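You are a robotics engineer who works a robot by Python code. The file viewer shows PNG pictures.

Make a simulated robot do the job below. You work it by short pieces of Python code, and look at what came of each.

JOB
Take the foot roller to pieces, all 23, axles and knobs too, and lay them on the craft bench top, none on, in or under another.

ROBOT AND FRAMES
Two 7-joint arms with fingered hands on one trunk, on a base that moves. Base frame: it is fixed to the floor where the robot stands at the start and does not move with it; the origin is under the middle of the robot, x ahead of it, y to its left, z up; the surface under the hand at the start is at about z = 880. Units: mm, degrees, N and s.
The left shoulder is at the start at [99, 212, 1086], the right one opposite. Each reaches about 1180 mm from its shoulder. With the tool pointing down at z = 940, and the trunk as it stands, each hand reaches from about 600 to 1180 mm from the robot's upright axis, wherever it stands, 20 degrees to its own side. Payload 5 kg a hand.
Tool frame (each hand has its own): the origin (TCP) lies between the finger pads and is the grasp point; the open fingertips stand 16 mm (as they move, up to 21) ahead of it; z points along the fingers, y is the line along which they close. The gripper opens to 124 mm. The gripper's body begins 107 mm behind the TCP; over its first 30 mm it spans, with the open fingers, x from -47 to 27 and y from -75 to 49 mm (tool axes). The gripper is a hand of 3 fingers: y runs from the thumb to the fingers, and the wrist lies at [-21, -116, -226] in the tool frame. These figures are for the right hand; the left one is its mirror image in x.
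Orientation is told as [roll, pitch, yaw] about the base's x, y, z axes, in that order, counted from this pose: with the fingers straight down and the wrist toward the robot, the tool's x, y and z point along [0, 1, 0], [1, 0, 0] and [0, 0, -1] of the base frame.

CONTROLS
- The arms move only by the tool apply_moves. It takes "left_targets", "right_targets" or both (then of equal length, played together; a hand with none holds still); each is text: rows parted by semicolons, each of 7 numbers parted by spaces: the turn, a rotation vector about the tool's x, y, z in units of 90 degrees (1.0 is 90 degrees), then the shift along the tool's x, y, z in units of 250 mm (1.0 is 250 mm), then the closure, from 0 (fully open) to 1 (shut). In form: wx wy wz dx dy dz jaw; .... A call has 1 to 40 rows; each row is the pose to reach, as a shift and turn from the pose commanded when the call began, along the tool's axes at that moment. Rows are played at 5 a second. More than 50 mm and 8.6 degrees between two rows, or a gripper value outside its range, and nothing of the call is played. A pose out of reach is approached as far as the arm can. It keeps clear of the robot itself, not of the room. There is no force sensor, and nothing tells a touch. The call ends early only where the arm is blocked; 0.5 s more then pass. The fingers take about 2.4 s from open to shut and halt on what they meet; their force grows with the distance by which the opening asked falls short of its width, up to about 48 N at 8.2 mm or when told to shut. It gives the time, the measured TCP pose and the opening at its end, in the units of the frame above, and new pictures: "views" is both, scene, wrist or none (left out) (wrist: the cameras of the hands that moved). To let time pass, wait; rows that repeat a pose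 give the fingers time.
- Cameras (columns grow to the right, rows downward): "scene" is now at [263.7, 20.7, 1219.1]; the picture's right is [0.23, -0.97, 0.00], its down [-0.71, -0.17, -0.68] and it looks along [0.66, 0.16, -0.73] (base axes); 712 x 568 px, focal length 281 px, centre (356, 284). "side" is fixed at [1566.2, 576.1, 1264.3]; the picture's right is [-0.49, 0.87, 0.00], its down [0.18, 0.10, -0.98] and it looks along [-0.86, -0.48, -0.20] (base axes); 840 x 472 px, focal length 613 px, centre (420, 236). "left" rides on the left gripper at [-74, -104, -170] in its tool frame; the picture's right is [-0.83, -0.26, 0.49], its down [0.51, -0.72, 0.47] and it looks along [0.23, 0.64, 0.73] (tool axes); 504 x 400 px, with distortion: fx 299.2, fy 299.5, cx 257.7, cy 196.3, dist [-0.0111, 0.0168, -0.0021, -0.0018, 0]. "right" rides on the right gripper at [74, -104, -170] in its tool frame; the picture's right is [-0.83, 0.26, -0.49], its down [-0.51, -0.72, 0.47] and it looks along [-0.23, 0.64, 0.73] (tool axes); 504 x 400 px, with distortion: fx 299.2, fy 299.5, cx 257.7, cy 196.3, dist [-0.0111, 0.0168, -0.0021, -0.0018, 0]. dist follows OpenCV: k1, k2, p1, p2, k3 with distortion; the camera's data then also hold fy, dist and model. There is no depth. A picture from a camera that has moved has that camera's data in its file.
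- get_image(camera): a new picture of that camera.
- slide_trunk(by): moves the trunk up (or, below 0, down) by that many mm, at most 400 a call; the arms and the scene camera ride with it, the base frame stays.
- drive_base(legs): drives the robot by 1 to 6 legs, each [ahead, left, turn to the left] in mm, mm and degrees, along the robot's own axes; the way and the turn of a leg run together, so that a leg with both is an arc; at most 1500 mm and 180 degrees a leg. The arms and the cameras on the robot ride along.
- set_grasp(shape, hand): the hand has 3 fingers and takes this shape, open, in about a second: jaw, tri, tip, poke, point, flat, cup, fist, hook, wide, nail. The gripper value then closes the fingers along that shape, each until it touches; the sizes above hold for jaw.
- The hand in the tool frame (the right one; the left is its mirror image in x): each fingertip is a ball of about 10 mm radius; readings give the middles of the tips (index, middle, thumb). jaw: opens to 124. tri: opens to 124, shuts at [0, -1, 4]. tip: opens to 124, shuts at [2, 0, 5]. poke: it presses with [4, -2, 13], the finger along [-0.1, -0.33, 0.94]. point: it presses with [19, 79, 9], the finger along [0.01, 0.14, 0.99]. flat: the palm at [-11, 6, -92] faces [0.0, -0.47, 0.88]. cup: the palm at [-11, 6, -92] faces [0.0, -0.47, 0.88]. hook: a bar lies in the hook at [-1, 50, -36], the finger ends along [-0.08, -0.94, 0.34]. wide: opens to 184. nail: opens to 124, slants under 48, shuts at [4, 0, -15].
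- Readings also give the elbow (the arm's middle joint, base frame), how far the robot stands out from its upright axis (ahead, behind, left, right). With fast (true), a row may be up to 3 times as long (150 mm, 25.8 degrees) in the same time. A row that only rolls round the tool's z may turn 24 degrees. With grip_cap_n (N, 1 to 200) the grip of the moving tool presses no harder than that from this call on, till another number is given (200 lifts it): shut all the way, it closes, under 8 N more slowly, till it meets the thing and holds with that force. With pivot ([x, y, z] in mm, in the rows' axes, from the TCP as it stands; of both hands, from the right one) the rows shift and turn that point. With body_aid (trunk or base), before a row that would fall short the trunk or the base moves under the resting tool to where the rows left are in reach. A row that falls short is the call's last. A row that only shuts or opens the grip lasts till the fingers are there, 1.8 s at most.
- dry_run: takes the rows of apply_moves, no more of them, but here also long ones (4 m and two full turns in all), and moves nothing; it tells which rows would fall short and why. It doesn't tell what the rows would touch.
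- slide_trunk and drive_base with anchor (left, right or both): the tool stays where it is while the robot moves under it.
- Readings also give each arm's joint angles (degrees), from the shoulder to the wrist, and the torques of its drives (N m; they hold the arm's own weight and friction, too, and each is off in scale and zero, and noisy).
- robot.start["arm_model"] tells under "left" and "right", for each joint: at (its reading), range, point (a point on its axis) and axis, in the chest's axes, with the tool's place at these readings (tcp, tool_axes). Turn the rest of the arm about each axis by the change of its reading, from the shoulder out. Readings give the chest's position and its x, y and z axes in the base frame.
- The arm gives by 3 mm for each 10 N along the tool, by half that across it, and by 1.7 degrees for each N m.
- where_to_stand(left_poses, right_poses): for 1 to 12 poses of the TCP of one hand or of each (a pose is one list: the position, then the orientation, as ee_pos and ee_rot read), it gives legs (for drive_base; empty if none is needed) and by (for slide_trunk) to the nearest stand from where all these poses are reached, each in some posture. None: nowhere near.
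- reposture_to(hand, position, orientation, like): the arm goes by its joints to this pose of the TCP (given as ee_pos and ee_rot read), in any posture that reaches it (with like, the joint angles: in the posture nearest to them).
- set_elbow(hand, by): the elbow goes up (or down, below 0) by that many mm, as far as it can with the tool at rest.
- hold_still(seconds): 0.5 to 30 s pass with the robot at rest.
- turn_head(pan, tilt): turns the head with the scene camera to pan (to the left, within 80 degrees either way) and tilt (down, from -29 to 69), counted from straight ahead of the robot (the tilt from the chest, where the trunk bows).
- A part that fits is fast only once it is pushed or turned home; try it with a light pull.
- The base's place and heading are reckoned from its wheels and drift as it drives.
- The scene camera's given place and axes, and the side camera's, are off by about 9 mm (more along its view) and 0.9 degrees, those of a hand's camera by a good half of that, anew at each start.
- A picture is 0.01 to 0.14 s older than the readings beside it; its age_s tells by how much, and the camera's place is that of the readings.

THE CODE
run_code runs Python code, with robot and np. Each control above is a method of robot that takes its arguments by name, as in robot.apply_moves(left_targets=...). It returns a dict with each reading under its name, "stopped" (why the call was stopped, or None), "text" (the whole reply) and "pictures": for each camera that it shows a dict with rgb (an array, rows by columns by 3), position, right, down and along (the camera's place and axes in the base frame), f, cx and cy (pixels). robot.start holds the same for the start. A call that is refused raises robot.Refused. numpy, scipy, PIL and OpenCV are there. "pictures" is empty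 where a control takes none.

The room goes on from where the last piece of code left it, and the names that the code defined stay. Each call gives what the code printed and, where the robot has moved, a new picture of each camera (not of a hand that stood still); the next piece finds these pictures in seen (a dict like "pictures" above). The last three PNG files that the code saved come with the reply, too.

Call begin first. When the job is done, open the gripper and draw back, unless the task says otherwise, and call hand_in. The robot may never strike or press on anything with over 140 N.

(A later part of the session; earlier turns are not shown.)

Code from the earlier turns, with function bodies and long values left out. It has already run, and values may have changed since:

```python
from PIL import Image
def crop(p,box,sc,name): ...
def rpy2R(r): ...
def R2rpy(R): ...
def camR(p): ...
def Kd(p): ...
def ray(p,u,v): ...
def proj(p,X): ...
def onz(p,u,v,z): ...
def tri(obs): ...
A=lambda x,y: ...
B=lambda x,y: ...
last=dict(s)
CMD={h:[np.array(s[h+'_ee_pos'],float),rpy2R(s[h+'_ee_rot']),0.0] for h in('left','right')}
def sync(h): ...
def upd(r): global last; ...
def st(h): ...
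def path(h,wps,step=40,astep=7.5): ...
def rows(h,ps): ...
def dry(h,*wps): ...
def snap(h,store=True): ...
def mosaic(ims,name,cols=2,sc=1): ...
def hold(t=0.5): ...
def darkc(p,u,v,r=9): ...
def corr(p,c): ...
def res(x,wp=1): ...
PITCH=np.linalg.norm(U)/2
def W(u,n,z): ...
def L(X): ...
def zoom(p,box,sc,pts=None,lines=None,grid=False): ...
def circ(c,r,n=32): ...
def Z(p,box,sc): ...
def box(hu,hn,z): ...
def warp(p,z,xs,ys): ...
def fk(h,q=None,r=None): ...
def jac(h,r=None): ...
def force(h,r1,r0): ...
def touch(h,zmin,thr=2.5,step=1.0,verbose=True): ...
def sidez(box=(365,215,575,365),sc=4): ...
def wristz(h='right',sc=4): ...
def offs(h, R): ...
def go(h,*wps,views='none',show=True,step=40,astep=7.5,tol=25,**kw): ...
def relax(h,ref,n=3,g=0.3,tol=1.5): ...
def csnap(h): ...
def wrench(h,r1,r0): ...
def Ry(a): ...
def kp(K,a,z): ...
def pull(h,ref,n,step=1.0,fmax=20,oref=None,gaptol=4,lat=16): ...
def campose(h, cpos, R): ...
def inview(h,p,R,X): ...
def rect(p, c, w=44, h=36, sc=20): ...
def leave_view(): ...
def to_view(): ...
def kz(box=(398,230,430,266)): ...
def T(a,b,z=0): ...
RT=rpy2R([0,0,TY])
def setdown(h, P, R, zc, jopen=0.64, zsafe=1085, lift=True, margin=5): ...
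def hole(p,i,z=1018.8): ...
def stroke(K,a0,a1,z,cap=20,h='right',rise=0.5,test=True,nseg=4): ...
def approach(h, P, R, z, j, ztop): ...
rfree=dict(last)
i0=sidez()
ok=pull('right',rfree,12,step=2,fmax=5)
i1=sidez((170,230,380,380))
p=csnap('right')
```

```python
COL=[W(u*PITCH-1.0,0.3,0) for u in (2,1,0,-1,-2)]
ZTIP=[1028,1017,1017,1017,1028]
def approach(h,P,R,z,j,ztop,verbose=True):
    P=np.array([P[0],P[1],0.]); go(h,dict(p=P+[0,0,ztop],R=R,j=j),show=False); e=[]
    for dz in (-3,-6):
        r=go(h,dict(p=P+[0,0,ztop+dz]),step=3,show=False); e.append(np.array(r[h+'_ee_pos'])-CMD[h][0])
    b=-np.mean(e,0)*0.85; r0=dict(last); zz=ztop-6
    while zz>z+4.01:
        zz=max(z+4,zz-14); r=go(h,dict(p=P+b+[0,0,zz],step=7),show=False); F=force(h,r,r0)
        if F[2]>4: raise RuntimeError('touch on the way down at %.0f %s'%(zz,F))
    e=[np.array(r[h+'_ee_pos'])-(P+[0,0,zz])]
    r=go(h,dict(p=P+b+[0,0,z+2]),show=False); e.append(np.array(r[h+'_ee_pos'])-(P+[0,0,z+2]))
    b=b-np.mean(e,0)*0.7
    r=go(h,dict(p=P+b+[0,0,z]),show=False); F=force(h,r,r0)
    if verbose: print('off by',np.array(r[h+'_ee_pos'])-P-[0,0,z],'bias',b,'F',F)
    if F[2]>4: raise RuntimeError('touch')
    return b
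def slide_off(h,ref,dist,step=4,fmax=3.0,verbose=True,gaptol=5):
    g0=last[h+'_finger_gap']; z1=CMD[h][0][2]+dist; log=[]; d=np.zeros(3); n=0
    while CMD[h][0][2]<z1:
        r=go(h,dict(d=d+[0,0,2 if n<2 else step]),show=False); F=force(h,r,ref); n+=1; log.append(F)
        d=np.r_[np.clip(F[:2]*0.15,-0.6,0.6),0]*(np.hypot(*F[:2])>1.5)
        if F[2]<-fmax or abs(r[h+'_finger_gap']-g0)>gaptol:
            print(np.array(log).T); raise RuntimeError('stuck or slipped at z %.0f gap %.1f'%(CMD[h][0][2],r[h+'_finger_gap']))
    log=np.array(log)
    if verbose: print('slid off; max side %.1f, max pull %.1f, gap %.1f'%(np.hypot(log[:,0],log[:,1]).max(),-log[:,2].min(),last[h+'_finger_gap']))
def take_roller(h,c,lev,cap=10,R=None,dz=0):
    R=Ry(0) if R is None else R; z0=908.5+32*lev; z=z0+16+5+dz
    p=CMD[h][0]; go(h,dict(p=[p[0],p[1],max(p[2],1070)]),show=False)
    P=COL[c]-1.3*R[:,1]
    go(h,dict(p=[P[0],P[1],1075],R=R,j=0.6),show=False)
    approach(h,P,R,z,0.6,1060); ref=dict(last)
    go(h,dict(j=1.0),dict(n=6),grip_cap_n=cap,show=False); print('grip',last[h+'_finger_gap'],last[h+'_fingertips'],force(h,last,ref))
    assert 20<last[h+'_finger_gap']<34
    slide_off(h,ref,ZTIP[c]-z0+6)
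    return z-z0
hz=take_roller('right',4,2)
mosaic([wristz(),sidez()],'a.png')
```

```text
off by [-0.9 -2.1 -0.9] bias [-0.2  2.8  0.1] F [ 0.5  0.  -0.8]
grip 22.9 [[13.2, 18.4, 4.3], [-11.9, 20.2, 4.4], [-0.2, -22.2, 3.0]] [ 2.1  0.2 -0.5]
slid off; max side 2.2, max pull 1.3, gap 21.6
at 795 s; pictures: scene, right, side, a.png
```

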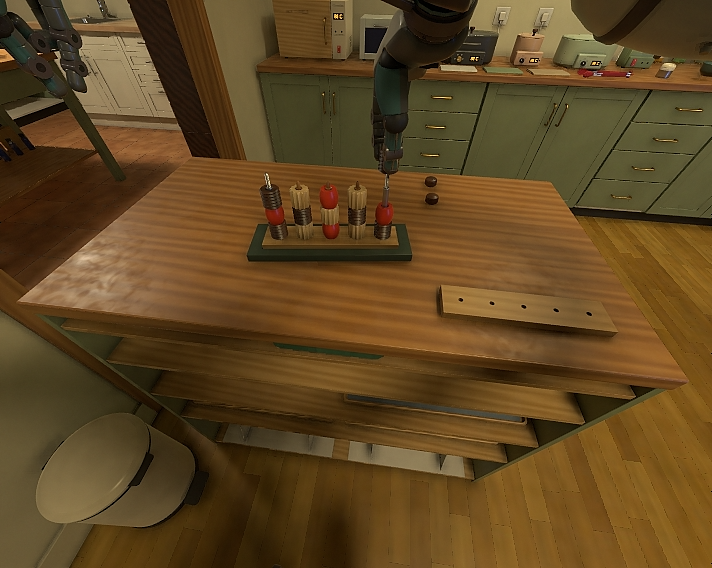

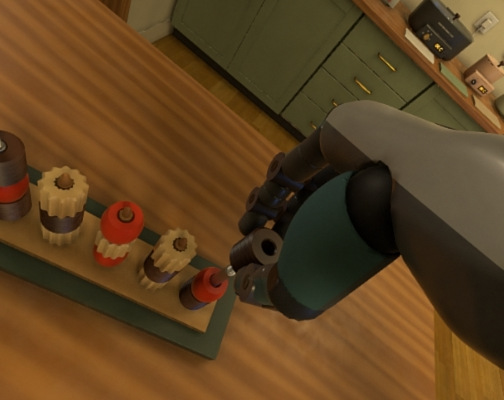

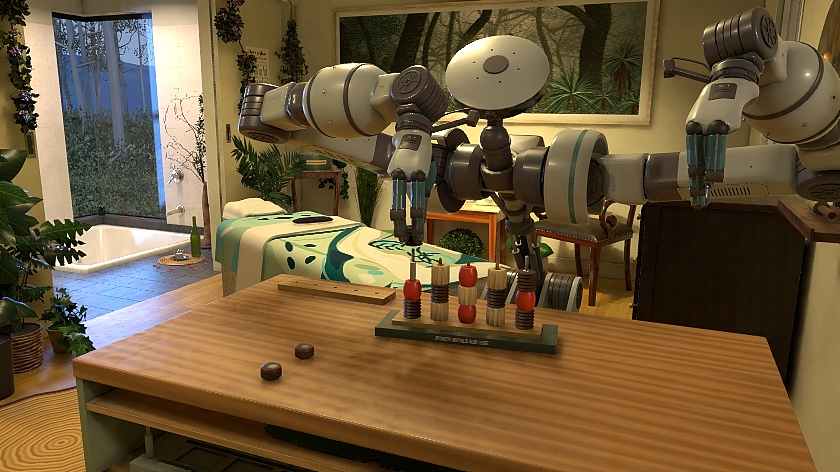

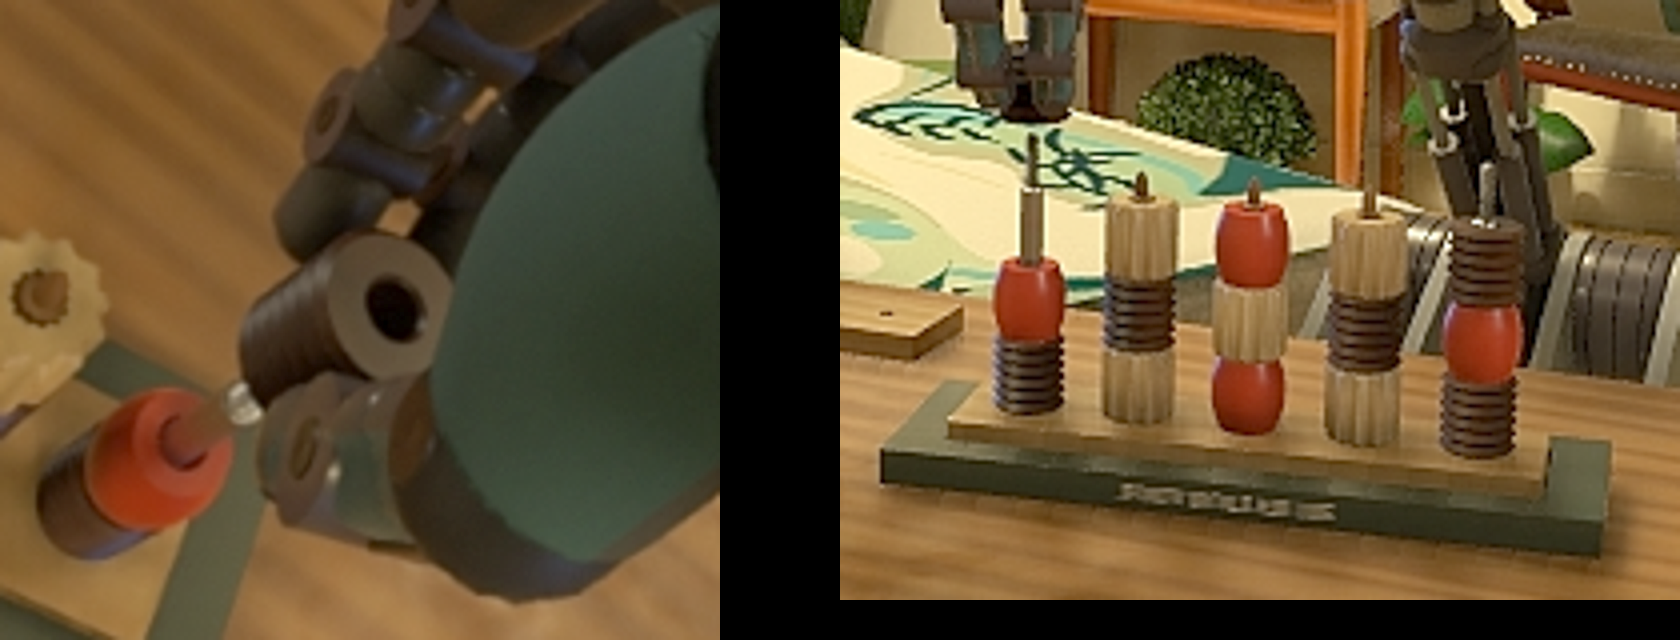

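```python
SLOTS_R=[(470,70),(470,130),(470,190),(470,250),(390,70),(390,130),(390,190),(390,250),(470,370)]
placed=[]
def put_roller(h,slot,hz,R=None):
    setdown(h,T(*slot),RT if R is None else R,881.5+hz,jopen=0.62,zsafe=1075,lift=False)
    go(h,dict(d=[0,0,24],step=8),dict(d=[0,0,30]),show=False); placed.append(slot)
    return zoom(snap(h,False),(170,200,320,350) if h=='right' else (190,200,340,350),3)
ims=[put_roller('right',SLOTS_R[0],hz)]
hz=take_roller('right',3,2); ims.append(wristz(sc=3))
ims.append(put_roller('right',SLOTS_R[1],hz))
mosaic(ims,'a.png',3)
```

```text
touch True cmd z 903.5 [973.4, -249.9, 902.2] gap 21.4 elbow [477.5, -502.7, 1126.0]
off by [-0.2 -1.5 -0.6] bias [0.5 3.4 0.7] F [ 2.5  0.3 -1.7]
grip 21.5 [[12.0, 18.0, 5.3], [-13.1, 18.3, 5.2], [0.2, -24.5, 3.2]] [-0.2  0.1  0.2]
slid off; max side 2.2, max pull 0.9, gap 21.0
touch True cmd z 901.5 [968.9, -188.4, 901.3] gap 20.7 elbow [491.8, -477.0, 1127.4]
at 840 s; pictures: scene, right, side, a.png
```

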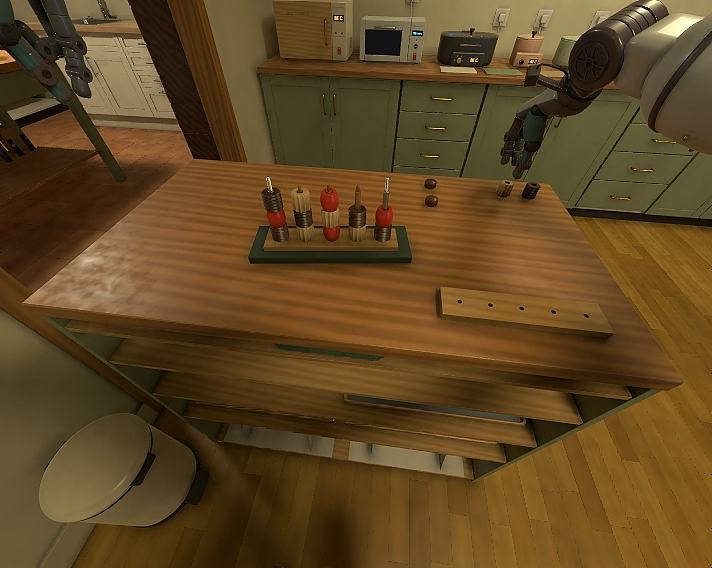

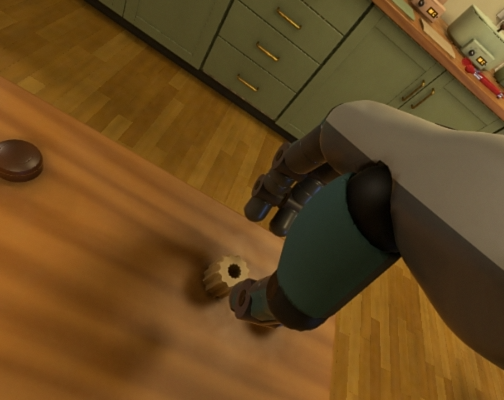

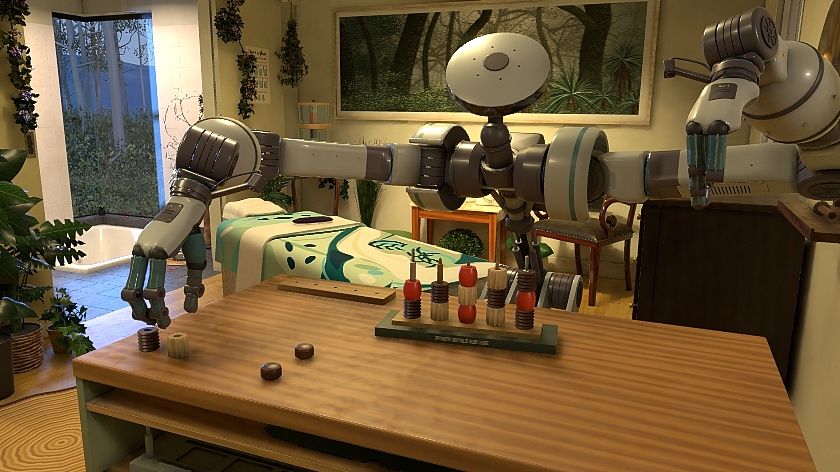

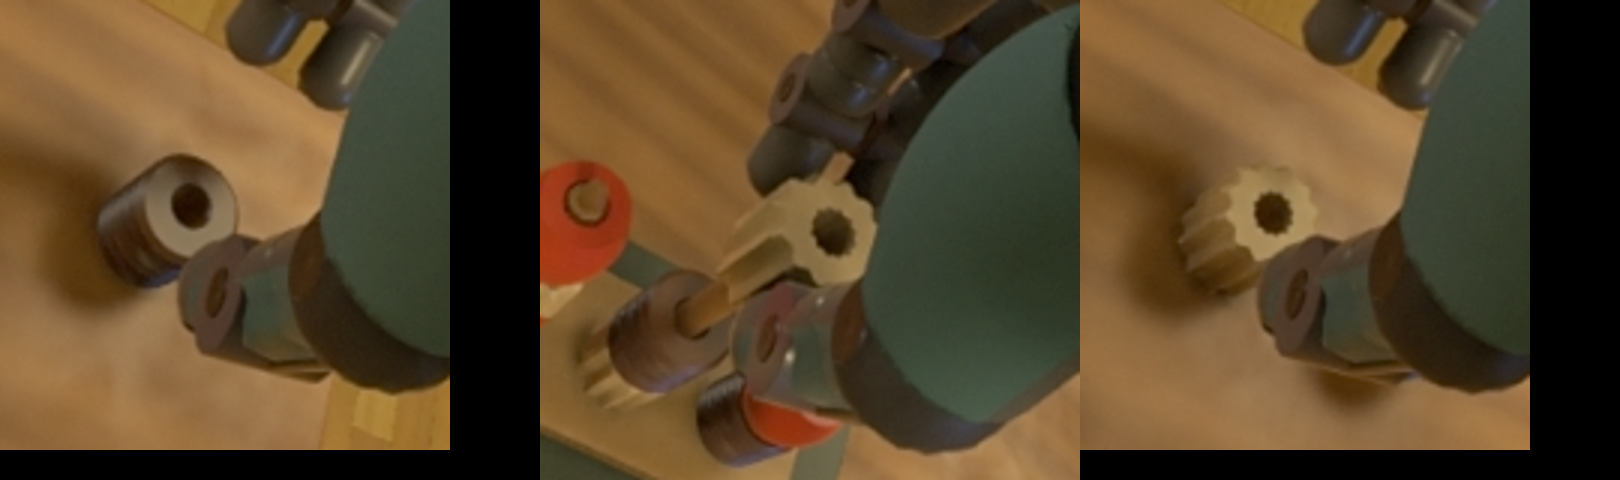

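```python
hz=take_roller('right',2,2,dz=-0.5); ims=[wristz(sc=3),sidez(sc=3)]
ims.append(put_roller('right',SLOTS_R[2],hz))
mosaic(ims,'a.png',3)
```

```text
off by [-0.5 -0.5 -0.9] bias [-1.2  3.7  1.6] F [ 1.   0.2 -0.4]
grip 21.4 [[13.1, 18.4, 5.5], [-12.8, 20.2, 3.4], [-0.7, -22.9, 3.0]] [0.3 0.8 0.3]
slid off; max side 2.1, max pull 1.3, gap 19.4
touch True cmd z 902.0 [961.6, -128.8, 901.8] gap 19.9 elbow [508.9, -450.1, 1132.1]
at 875 s; pictures: scene, right, side, a.png
```

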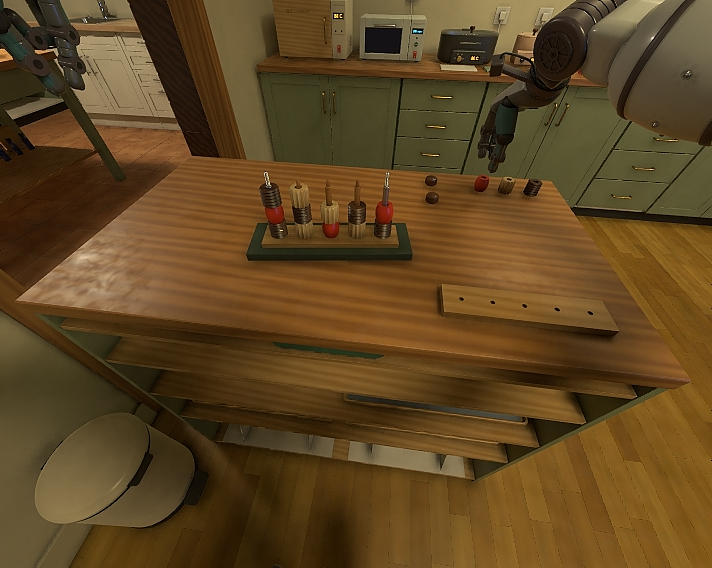

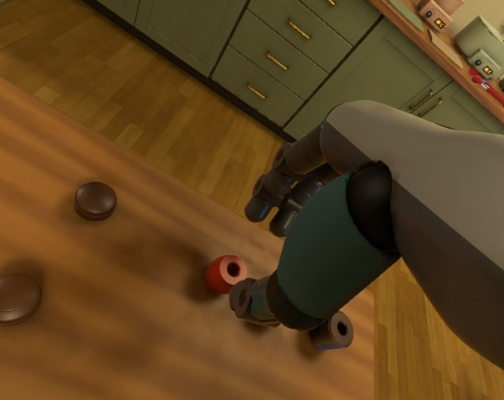

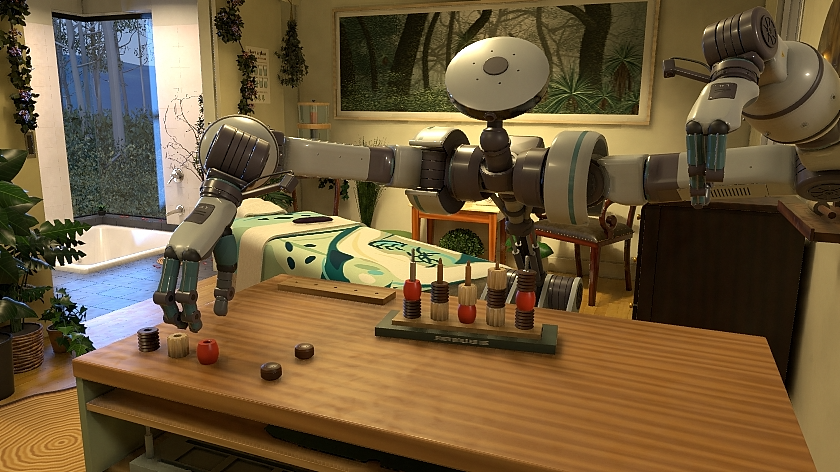

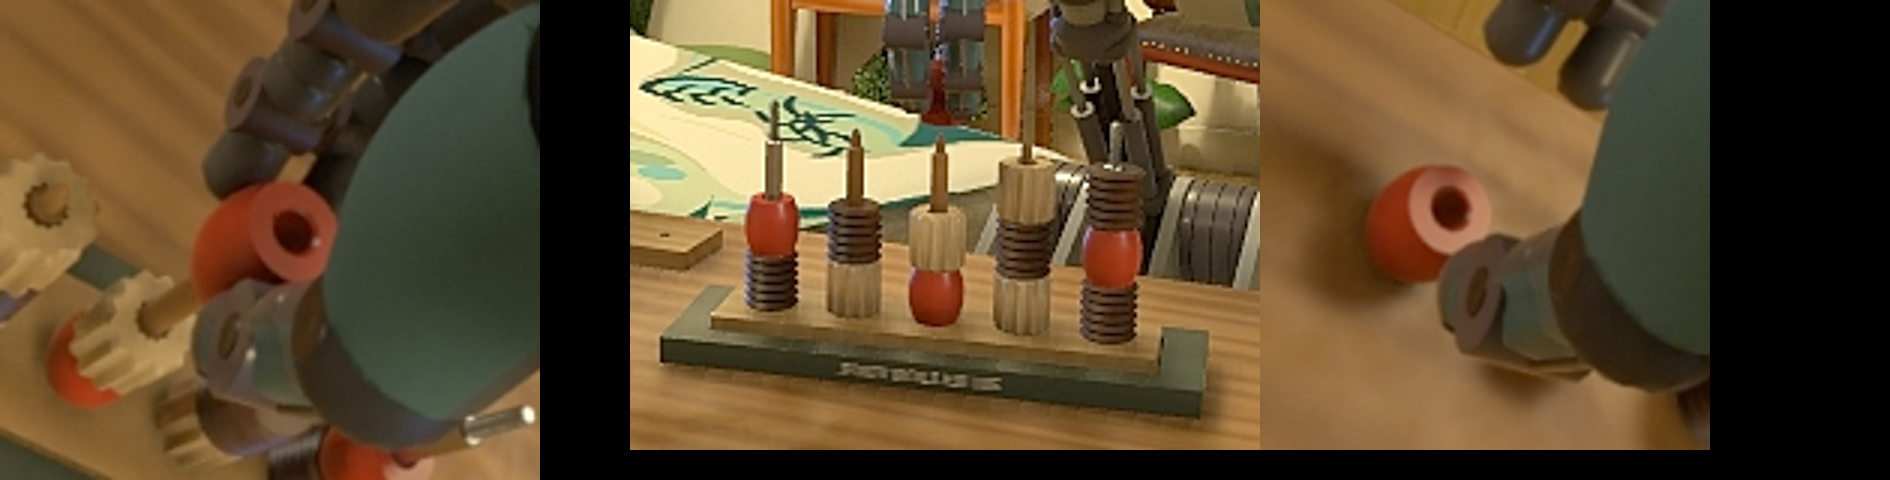

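```python
ims=[]
for c,sl in ((4,3),(3,4)):
    hz=take_roller('right',c,1,dz=-0.5); ims.append(wristz(sc=3))
    ims.append(put_roller('right',SLOTS_R[sl],hz))
mosaic(ims,'a.png',2)
```

```text
off by [ 0.1 -0.6 -0.5] bias [0.6 3.7 0.8] F [ 2.4  1.1 -2.1]
grip 23.6 [[13.4, 18.7, 3.9], [-11.9, 19.5, 4.7], [0.5, -22.5, 3.2]] [-0.6 -0.3  0.5]
slid off; max side 2.8, max pull 0.2, gap 22.8
touch True cmd z 902.0 [956.1, -69.0, 901.4] gap 22.9 elbow [529.3, -415.9, 1134.6]
off by [-1.4 -1.8  0.5] bias [-0.8  2.6  2.3] F [ 1.4  1.  -1.4]
grip 23.4 [[12.8, 20.7, 4.6], [-12.0, 19.3, 5.1], [0.5, -21.9, 3.2]] [ 1.  -0.1  0.1]
slid off; max side 2.0, max pull 1.0, gap 20.7
touch True cmd z 903.0 [895.5, -256.1, 902.8] gap 19.6 elbow [430.4, -558.7, 1120.9]
at 963 s; pictures: scene, right, side, a.png
```

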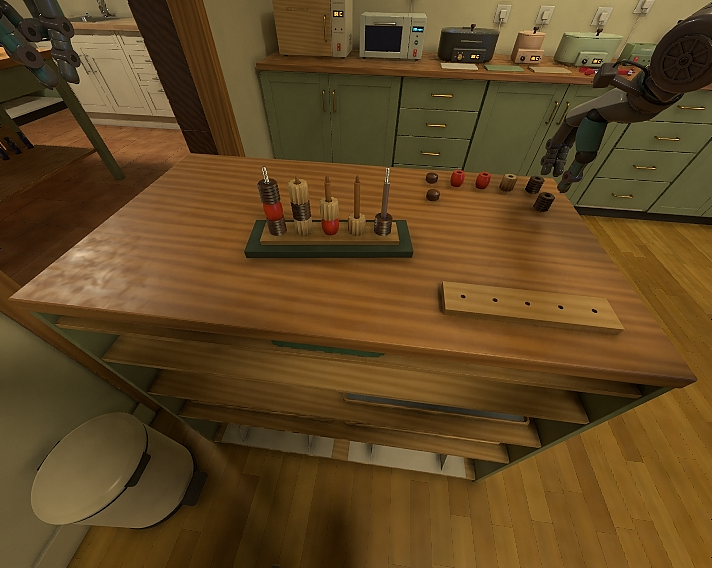

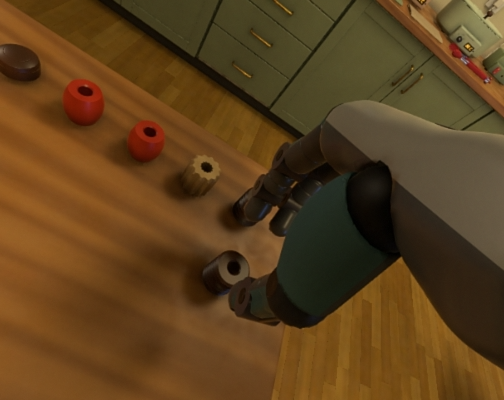

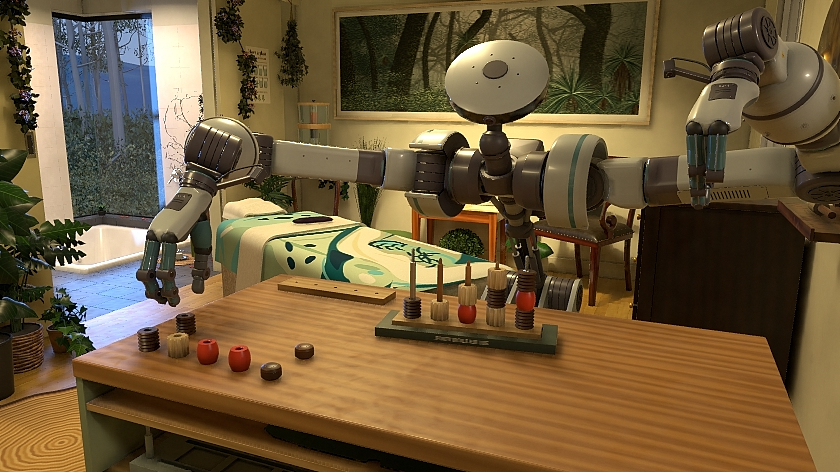

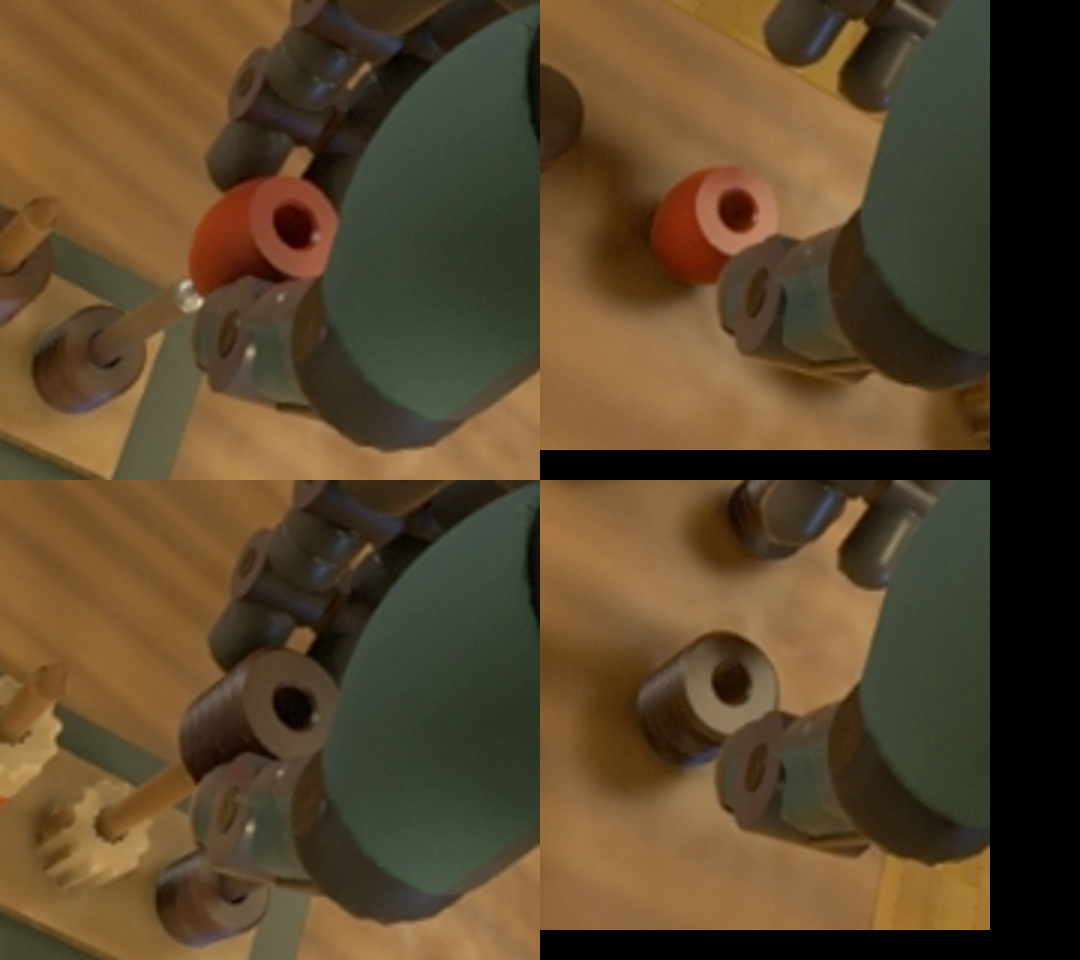

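```python
go('right',dict(p=T(330,130,1080)))
SLOTS_L=[(390,860),(390,800),(390,740),(310,860),(310,800),(310,740)]
upd(robot.set_grasp(shape='tri',hand='left')); CMD['left'][2]=0
dry('left',dict(p=COL[0]+[0,0,1075],R=Ry(0)),dict(p=COL[1]+[0,0,930]),dict(p=T(*SLOTS_L[0],1075),R=RT),dict(p=T(*SLOTS_L[0],900)),dict(p=T(*SLOTS_L[5],900)))
go('left',dict(j=0.6))
hz=take_roller('left',0,2); ims=[wristz('left',sc=3)]; print(last['left_elbow'])
ims.append(put_roller('left',SLOTS_L[0],hz))
mosaic(ims,'a.png',2)
```

```text
right t 964.3 pos [ 828.5 -203.8 1075.8] rot [-0.1 -0.1  5.9] gap 43.3 err [-0.9 -4.2 -4.2] q [144.8  49.2 -89.3  99.   78.2 -76.3  45.8]
every row is in reach
left fingertips at the last pose, as now bent (base frame): [[816.0, 400.0, 896.0], [817.0, 424.0, 896.0], [677.0, 398.0, 899.0]]
left t 967.4 pos [ 599.2  500.3 1138.7] rot [-0.2  0.   0.1] gap 49.8 err [-0.8  0.3 -1.3] q [ 34.7  95.7  33.9 113.2  92.4 -84.   26.6]
off by [-1.3  0.5  0.9] bias [-1.1  0.3 -1.1] F [1.  0.4 1.3]
grip 24.1 [[-11.7, 19.6, 5.8], [11.7, 20.2, 5.0], [0.2, -21.8, 3.3]] [ 1.4  0.2 -1.8]
[[ 1.1  0.5 -0.5  1.3]
 [ 0.  -0.2 -0.4 -0.4]
 [-1.7 -1.7 -1.  -3.1]]
Traceback (most recent call last):
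  File "code50", line 7, in <module>
    hz=take_roller('left',0,2); ims=[wristz('left',sc=3)]; print(last['left_elbow'])
  File "code46", line 36, in take_roller
    slide_off(h,ref,ZTIP[c]-z0+6)
    ~~~~~~~~~^^^^^^^^^^^^^^^^^^^^
  File "code46", line 25, in slide_off
    print(np.array(log).T); raise RuntimeError('stuck or slipped at z %.0f gap %.1f'%(CMD[h][0][2],r[h+'_finger_gap']))
                            ^^^^^^^^^^^^^^^^^^^^^^^^^^^^^^^^^^^^^^^^^^^^^^^^^^^^^^^^^^^^^^^^^^^^^^^^^^^^^^^^^^^^^^^^^^^
RuntimeError: stuck or slipped at z 1004 gap 24.1
at 982 s; pictures: scene, right, left, side
```

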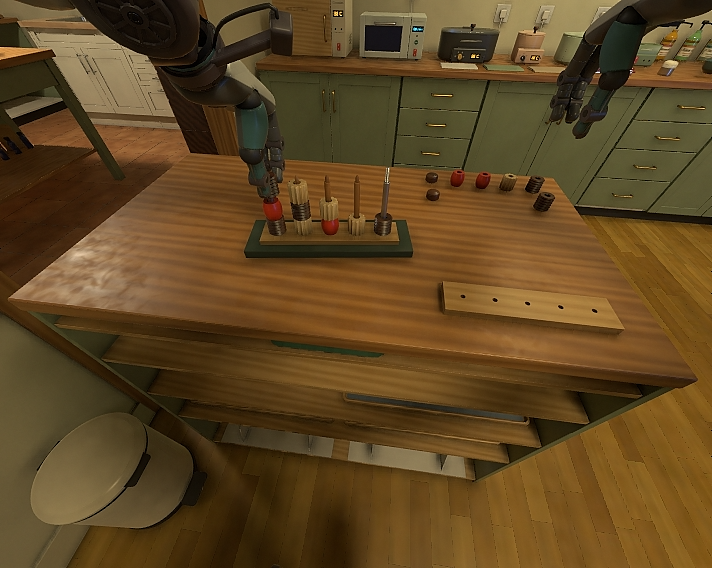

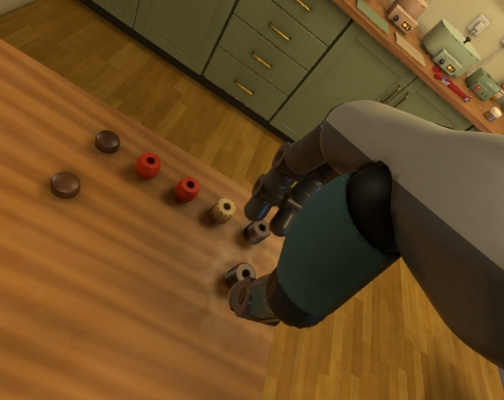

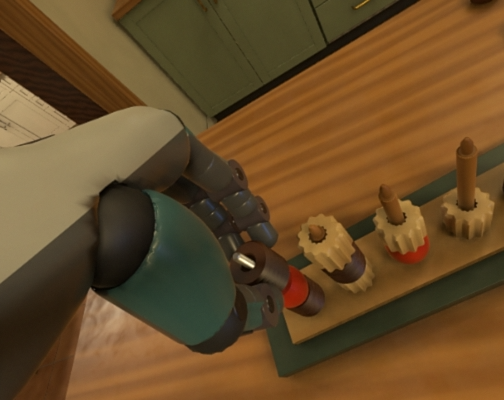

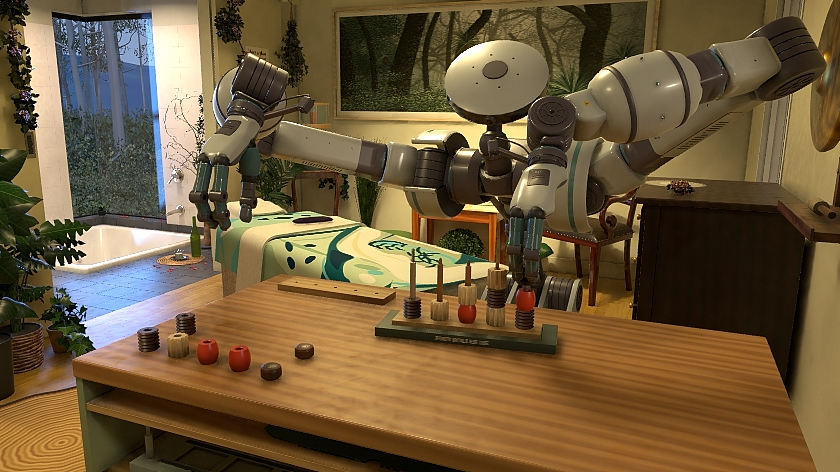

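```python
i0=sidez(sc=3)
hold(0.5); ref=dict(last)
slide_off('left',ref,1028+6+21.5-CMD['left'][0][2])
ims=[i0,sidez(sc=3),wristz('left',sc=3)]; print(last['left_elbow'])
ims.append(put_roller('left',SLOTS_L[0],21))
mosaic(ims,'a.png',2)
```

```text
slid off; max side 2.0, max pull 2.7, gap 24.3
[238.9, 574.1, 1366.3]
touch True cmd z 902.5 [817.1, 533.8, 904.8] gap 20.6 elbow [278.1, 632.2, 1231.5]
at 1002 s; pictures: scene, left, side, a.png
```

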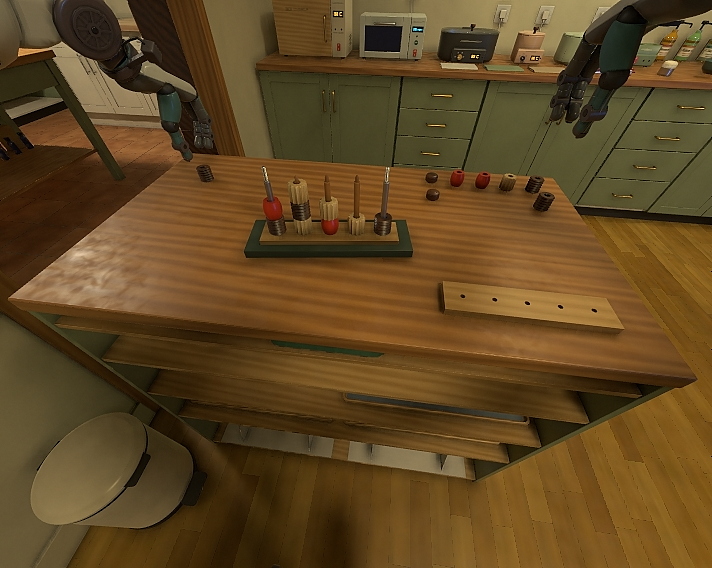

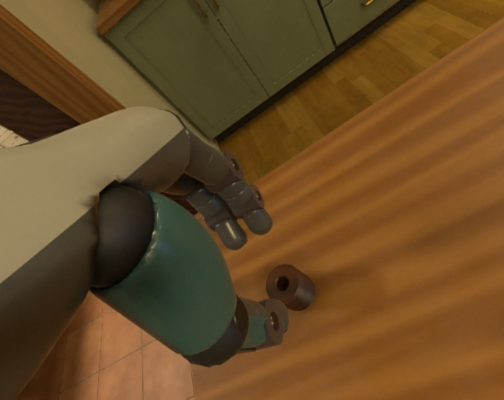

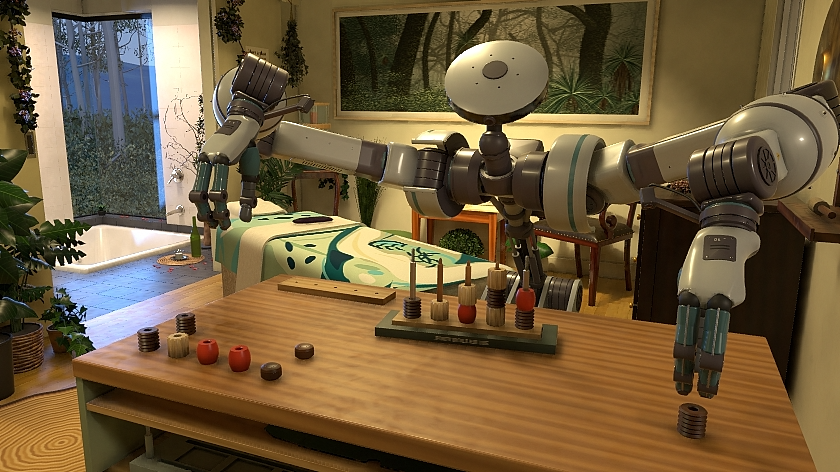

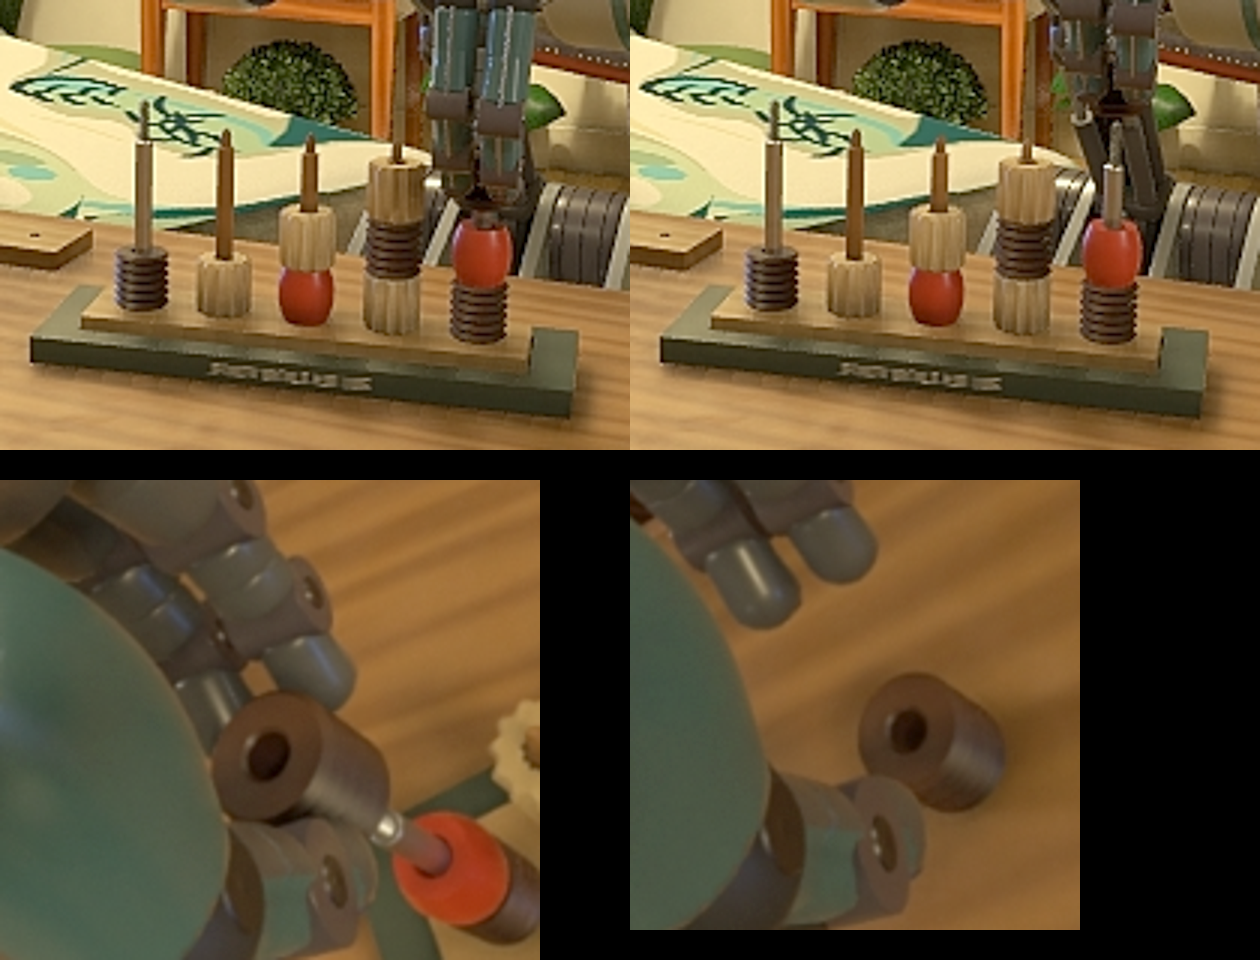

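```python
def avgref(h,rs):
    r=dict(rs[-1]); r[h+'_joint torques']=np.mean([x[h+'_joint torques'] for x in rs],0).tolist(); return r
def take_roller(h,c,lev,cap=10,R=None,dz=0,side=None):
    R=Ry(0) if R is None else R; z0=908.5+32*lev; z=z0+16+5+dz
    p=CMD[h][0]; go(h,dict(p=[p[0],p[1],max(p[2],1070)]),show=False)
    P=COL[c]-1.3*R[:,1]
    go(h,dict(p=[P[0],P[1],1075],R=R,j=0.6),show=False)
    approach(h,P,R,z,0.6,1060); rs=[dict(last)]
    go(h,dict(j=1.0),dict(n=6),grip_cap_n=cap,show=False); print('grip',last[h+'_finger_gap'],last[h+'_fingertips'],force(h,last,rs[0]))
    assert 18<last[h+'_finger_gap']<34
    ref=avgref(h,rs+[dict(last)])
    slide_off(h,ref,ZTIP[c]-z0+6,fmax=4 if h=='left' else 3.2)
    return z-z0
ims=[]
for c,lev,sl in ((1,2,1),(0,1,2),(1,1,3)):
    hz=take_roller('left',c,lev,dz=-1); ims.append(wristz('left',sc=3))
    ims.append(put_roller('left',SLOTS_L[sl],hz+1.5))
mosaic(ims,'a.png',3)
```

```text
off by [0.1 0.1 0.4] bias [-0.3 -0.4 -1. ] F [ 3.7 -0.2 -0.8]
grip 22.8 [[-12.6, 18.0, 4.7], [12.9, 18.7, 4.8], [-0.4, -25.2, 2.3]] [-0.8  0.1  0.3]
slid off; max side 2.5, max pull 0.5, gap 22.6
touch True cmd z 900.0 [822.3, 473.4, 901.9] gap 22.4 elbow [299.6, 614.5, 1252.0]
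off by [ 0.4 -0.5 -1.7] bias [-0.5  0.3 -0.6] F [ 4.2 -0.3 -2.6]
grip 22.5 [[-12.3, 19.3, 4.9], [11.9, 20.9, 5.3], [0.4, -22.8, 3.0]] [ 0.2 -0.4 -1.1]
slid off; max side 3.9, max pull 0.5, gap 21.3
touch True cmd z 900.0 [828.2, 414.5, 901.8] gap 20.0 elbow [328.7, 590.9, 1272.4]
off by [ 1.4  1.6 -0.4] bias [-0.5 -0.2 -1.5] F [ 6.3 -0.8 -6.4]
grip 21.6 [[-12.0, 18.6, 4.7], [11.8, 20.4, 4.7], [0.4, -23.8, 2.7]] [-0.1  0.2  0.2]
slid off; max side 4.2, max pull 0.4, gap 21.8
touch True cmd z 900.0 [736.9, 524.5, 900.8] gap 22.0 elbow [205.0, 669.5, 1186.4]
at 1117 s; pictures: scene, left, side, a.png
```

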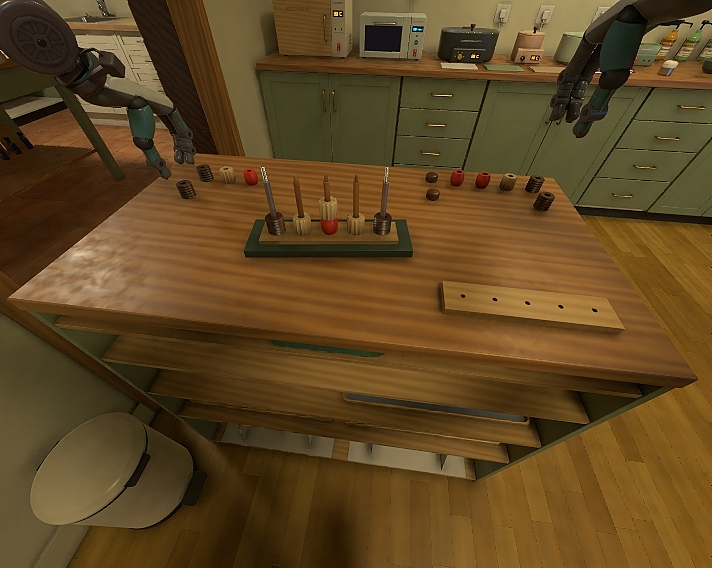

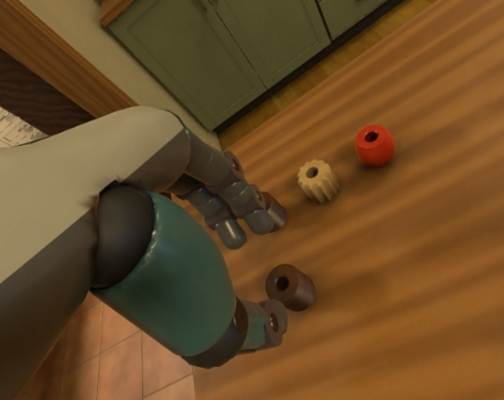

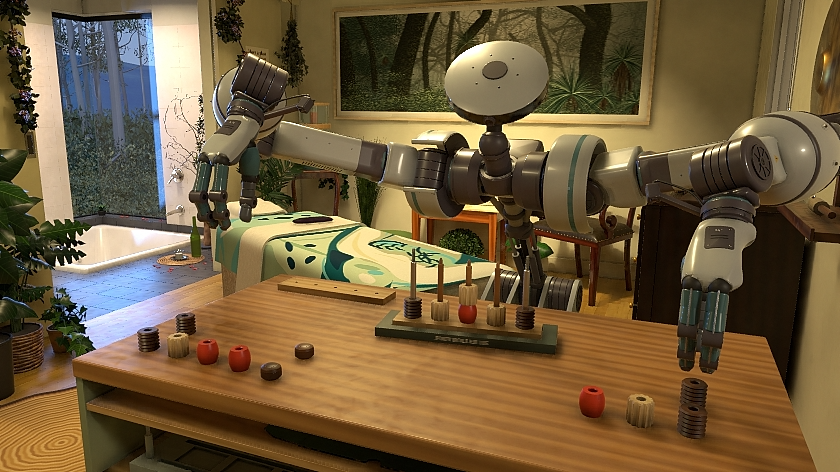

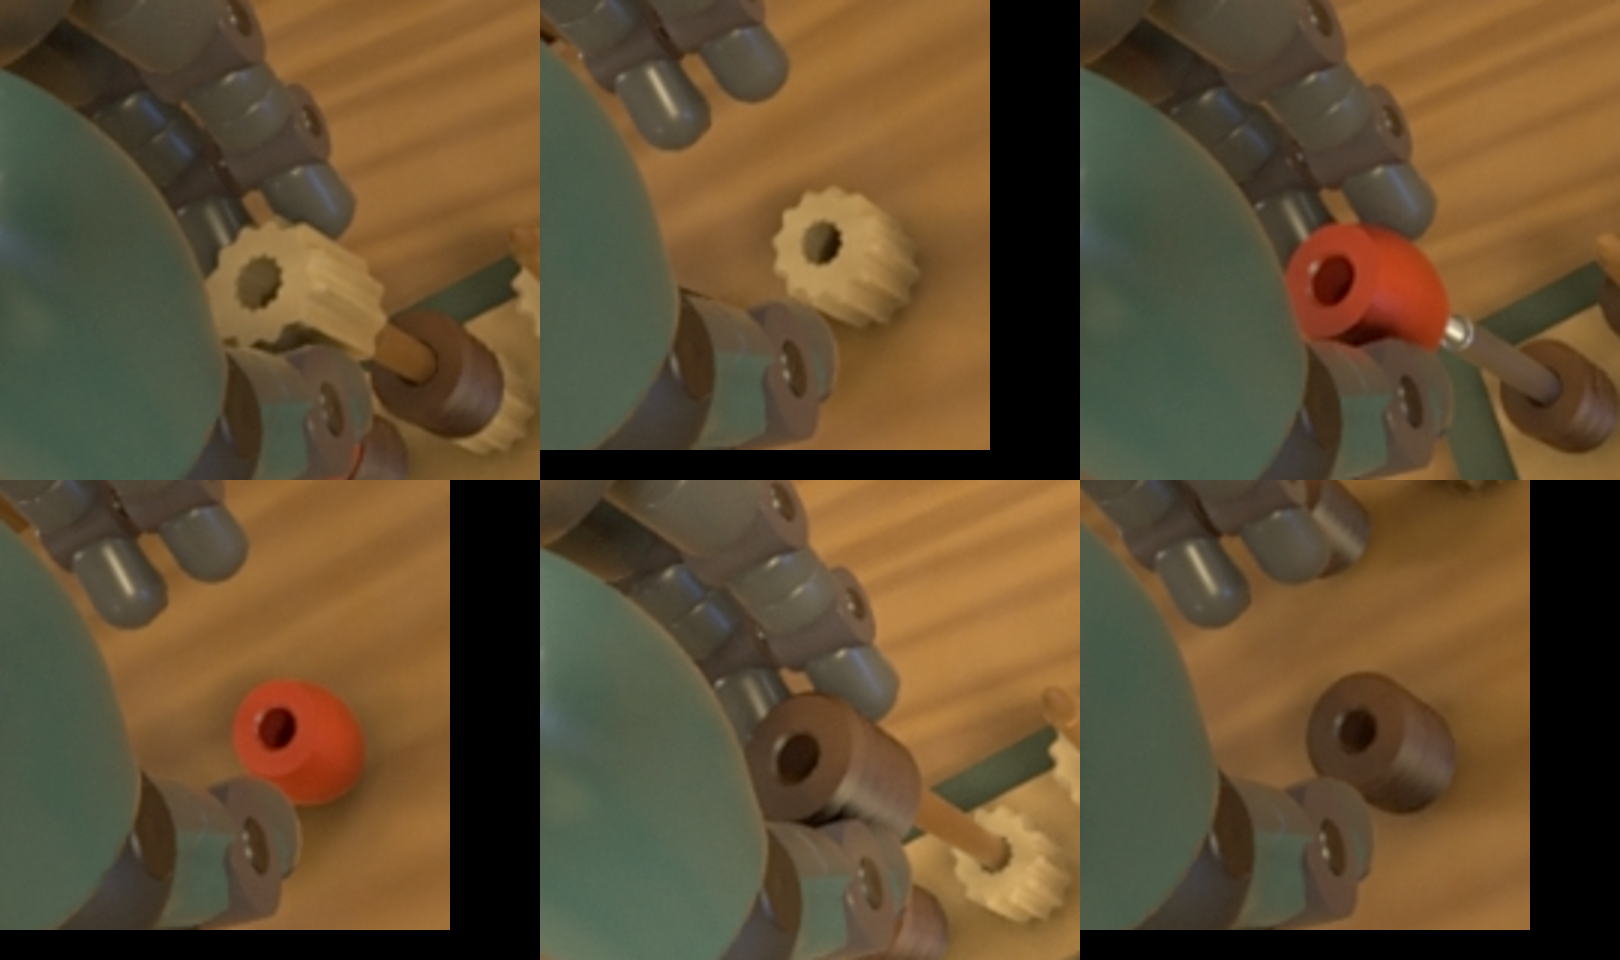

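```python
go('left',dict(p=T(280,860,1080)))
def approach(h,P,R,z,j,ztop,verbose=True):
    P=np.array([P[0],P[1],0.]); go(h,dict(p=P+[0,0,ztop],R=R,j=j),show=False); e=[]
    for dz in (-3,-6):
        r=go(h,dict(p=P+[0,0,ztop+dz]),step=3,show=False); e.append(np.array(r[h+'_ee_pos'])-CMD[h][0])
    b=-np.mean(e,0)*0.85; zz=ztop-6; rs=[dict(last)]; e=[]
    while zz>z+2.01:
        zz=max(z+2,zz-(14 if zz>965 else 4)); r=go(h,dict(p=P+b+[0,0,zz],step=7),show=False); F=force(h,r,avgref(h,rs[-3:])); rs.append(r)
        e.append(np.array(r[h+'_ee_pos'])-(P+[0,0,zz]))
        if F[2]>3.5: raise RuntimeError('touch on the way down at %.0f %s'%(zz,F))
    b=b-np.mean(e[-2:],0)*0.7
    r=go(h,dict(p=P+b+[0,0,z]),show=False); F=force(h,r,avgref(h,rs[-3:]))
    if verbose: print('off by',np.array(r[h+'_ee_pos'])-P-[0,0,z],'bias',b,'F',F)
    if F[2]>3.5: raise RuntimeError('touch')
    return b
ims=[]
hz=take_roller('right',2,1,dz=0); ims.append(wristz(sc=3))
ims.append(put_roller('right',SLOTS_R[5],hz))
hz=take_roller('right',3,0,dz=4); ims.append(wristz(sc=3))
ims.append(put_roller('right',SLOTS_R[6],hz))
mosaic(ims,'a.png',2)
```

```text
left t 1118.6 pos [ 707.5  522.8 1082.4] rot [0.  0.  5.7] gap 46.1 err [0.9 1.1 2.4] q [ 17.8 106.4  33.  103.4  90.7 -66.8  30.1]
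off by [-1.4  0.  -0.7] bias [-1.5  3.6  1. ] F [ 0.5  0.3 -0.6]
grip 19.8 [[13.4, 20.2, 5.7], [-11.3, 20.4, 4.9], [-0.7, -21.0, 3.3]] [-0.3  0.6  0.2]
slid off; max side 2.2, max pull -0.0, gap 19.8
touch True cmd z 902.5 [889.8, -197.2, 902.6] gap 20.1 elbow [453.6, -532.4, 1124.5]
off by [-0.4 -1.4 -1.4] bias [-0.8  3.5  0.7] F [ 0.   0.1 -0.2]
grip 21.2 [[13.0, 19.4, 5.0], [-12.8, 18.9, 5.5], [-0.4, -23.2, 2.8]] [0.4 0.7 0.1]
slid off; max side 3.3, max pull 0.8, gap 20.8
touch True cmd z 905.5 [882.0, -136.5, 905.7] gap 19.5 elbow [476.9, -500.3, 1124.6]
at 1206 s; pictures: scene, right, left, side, a.png
```

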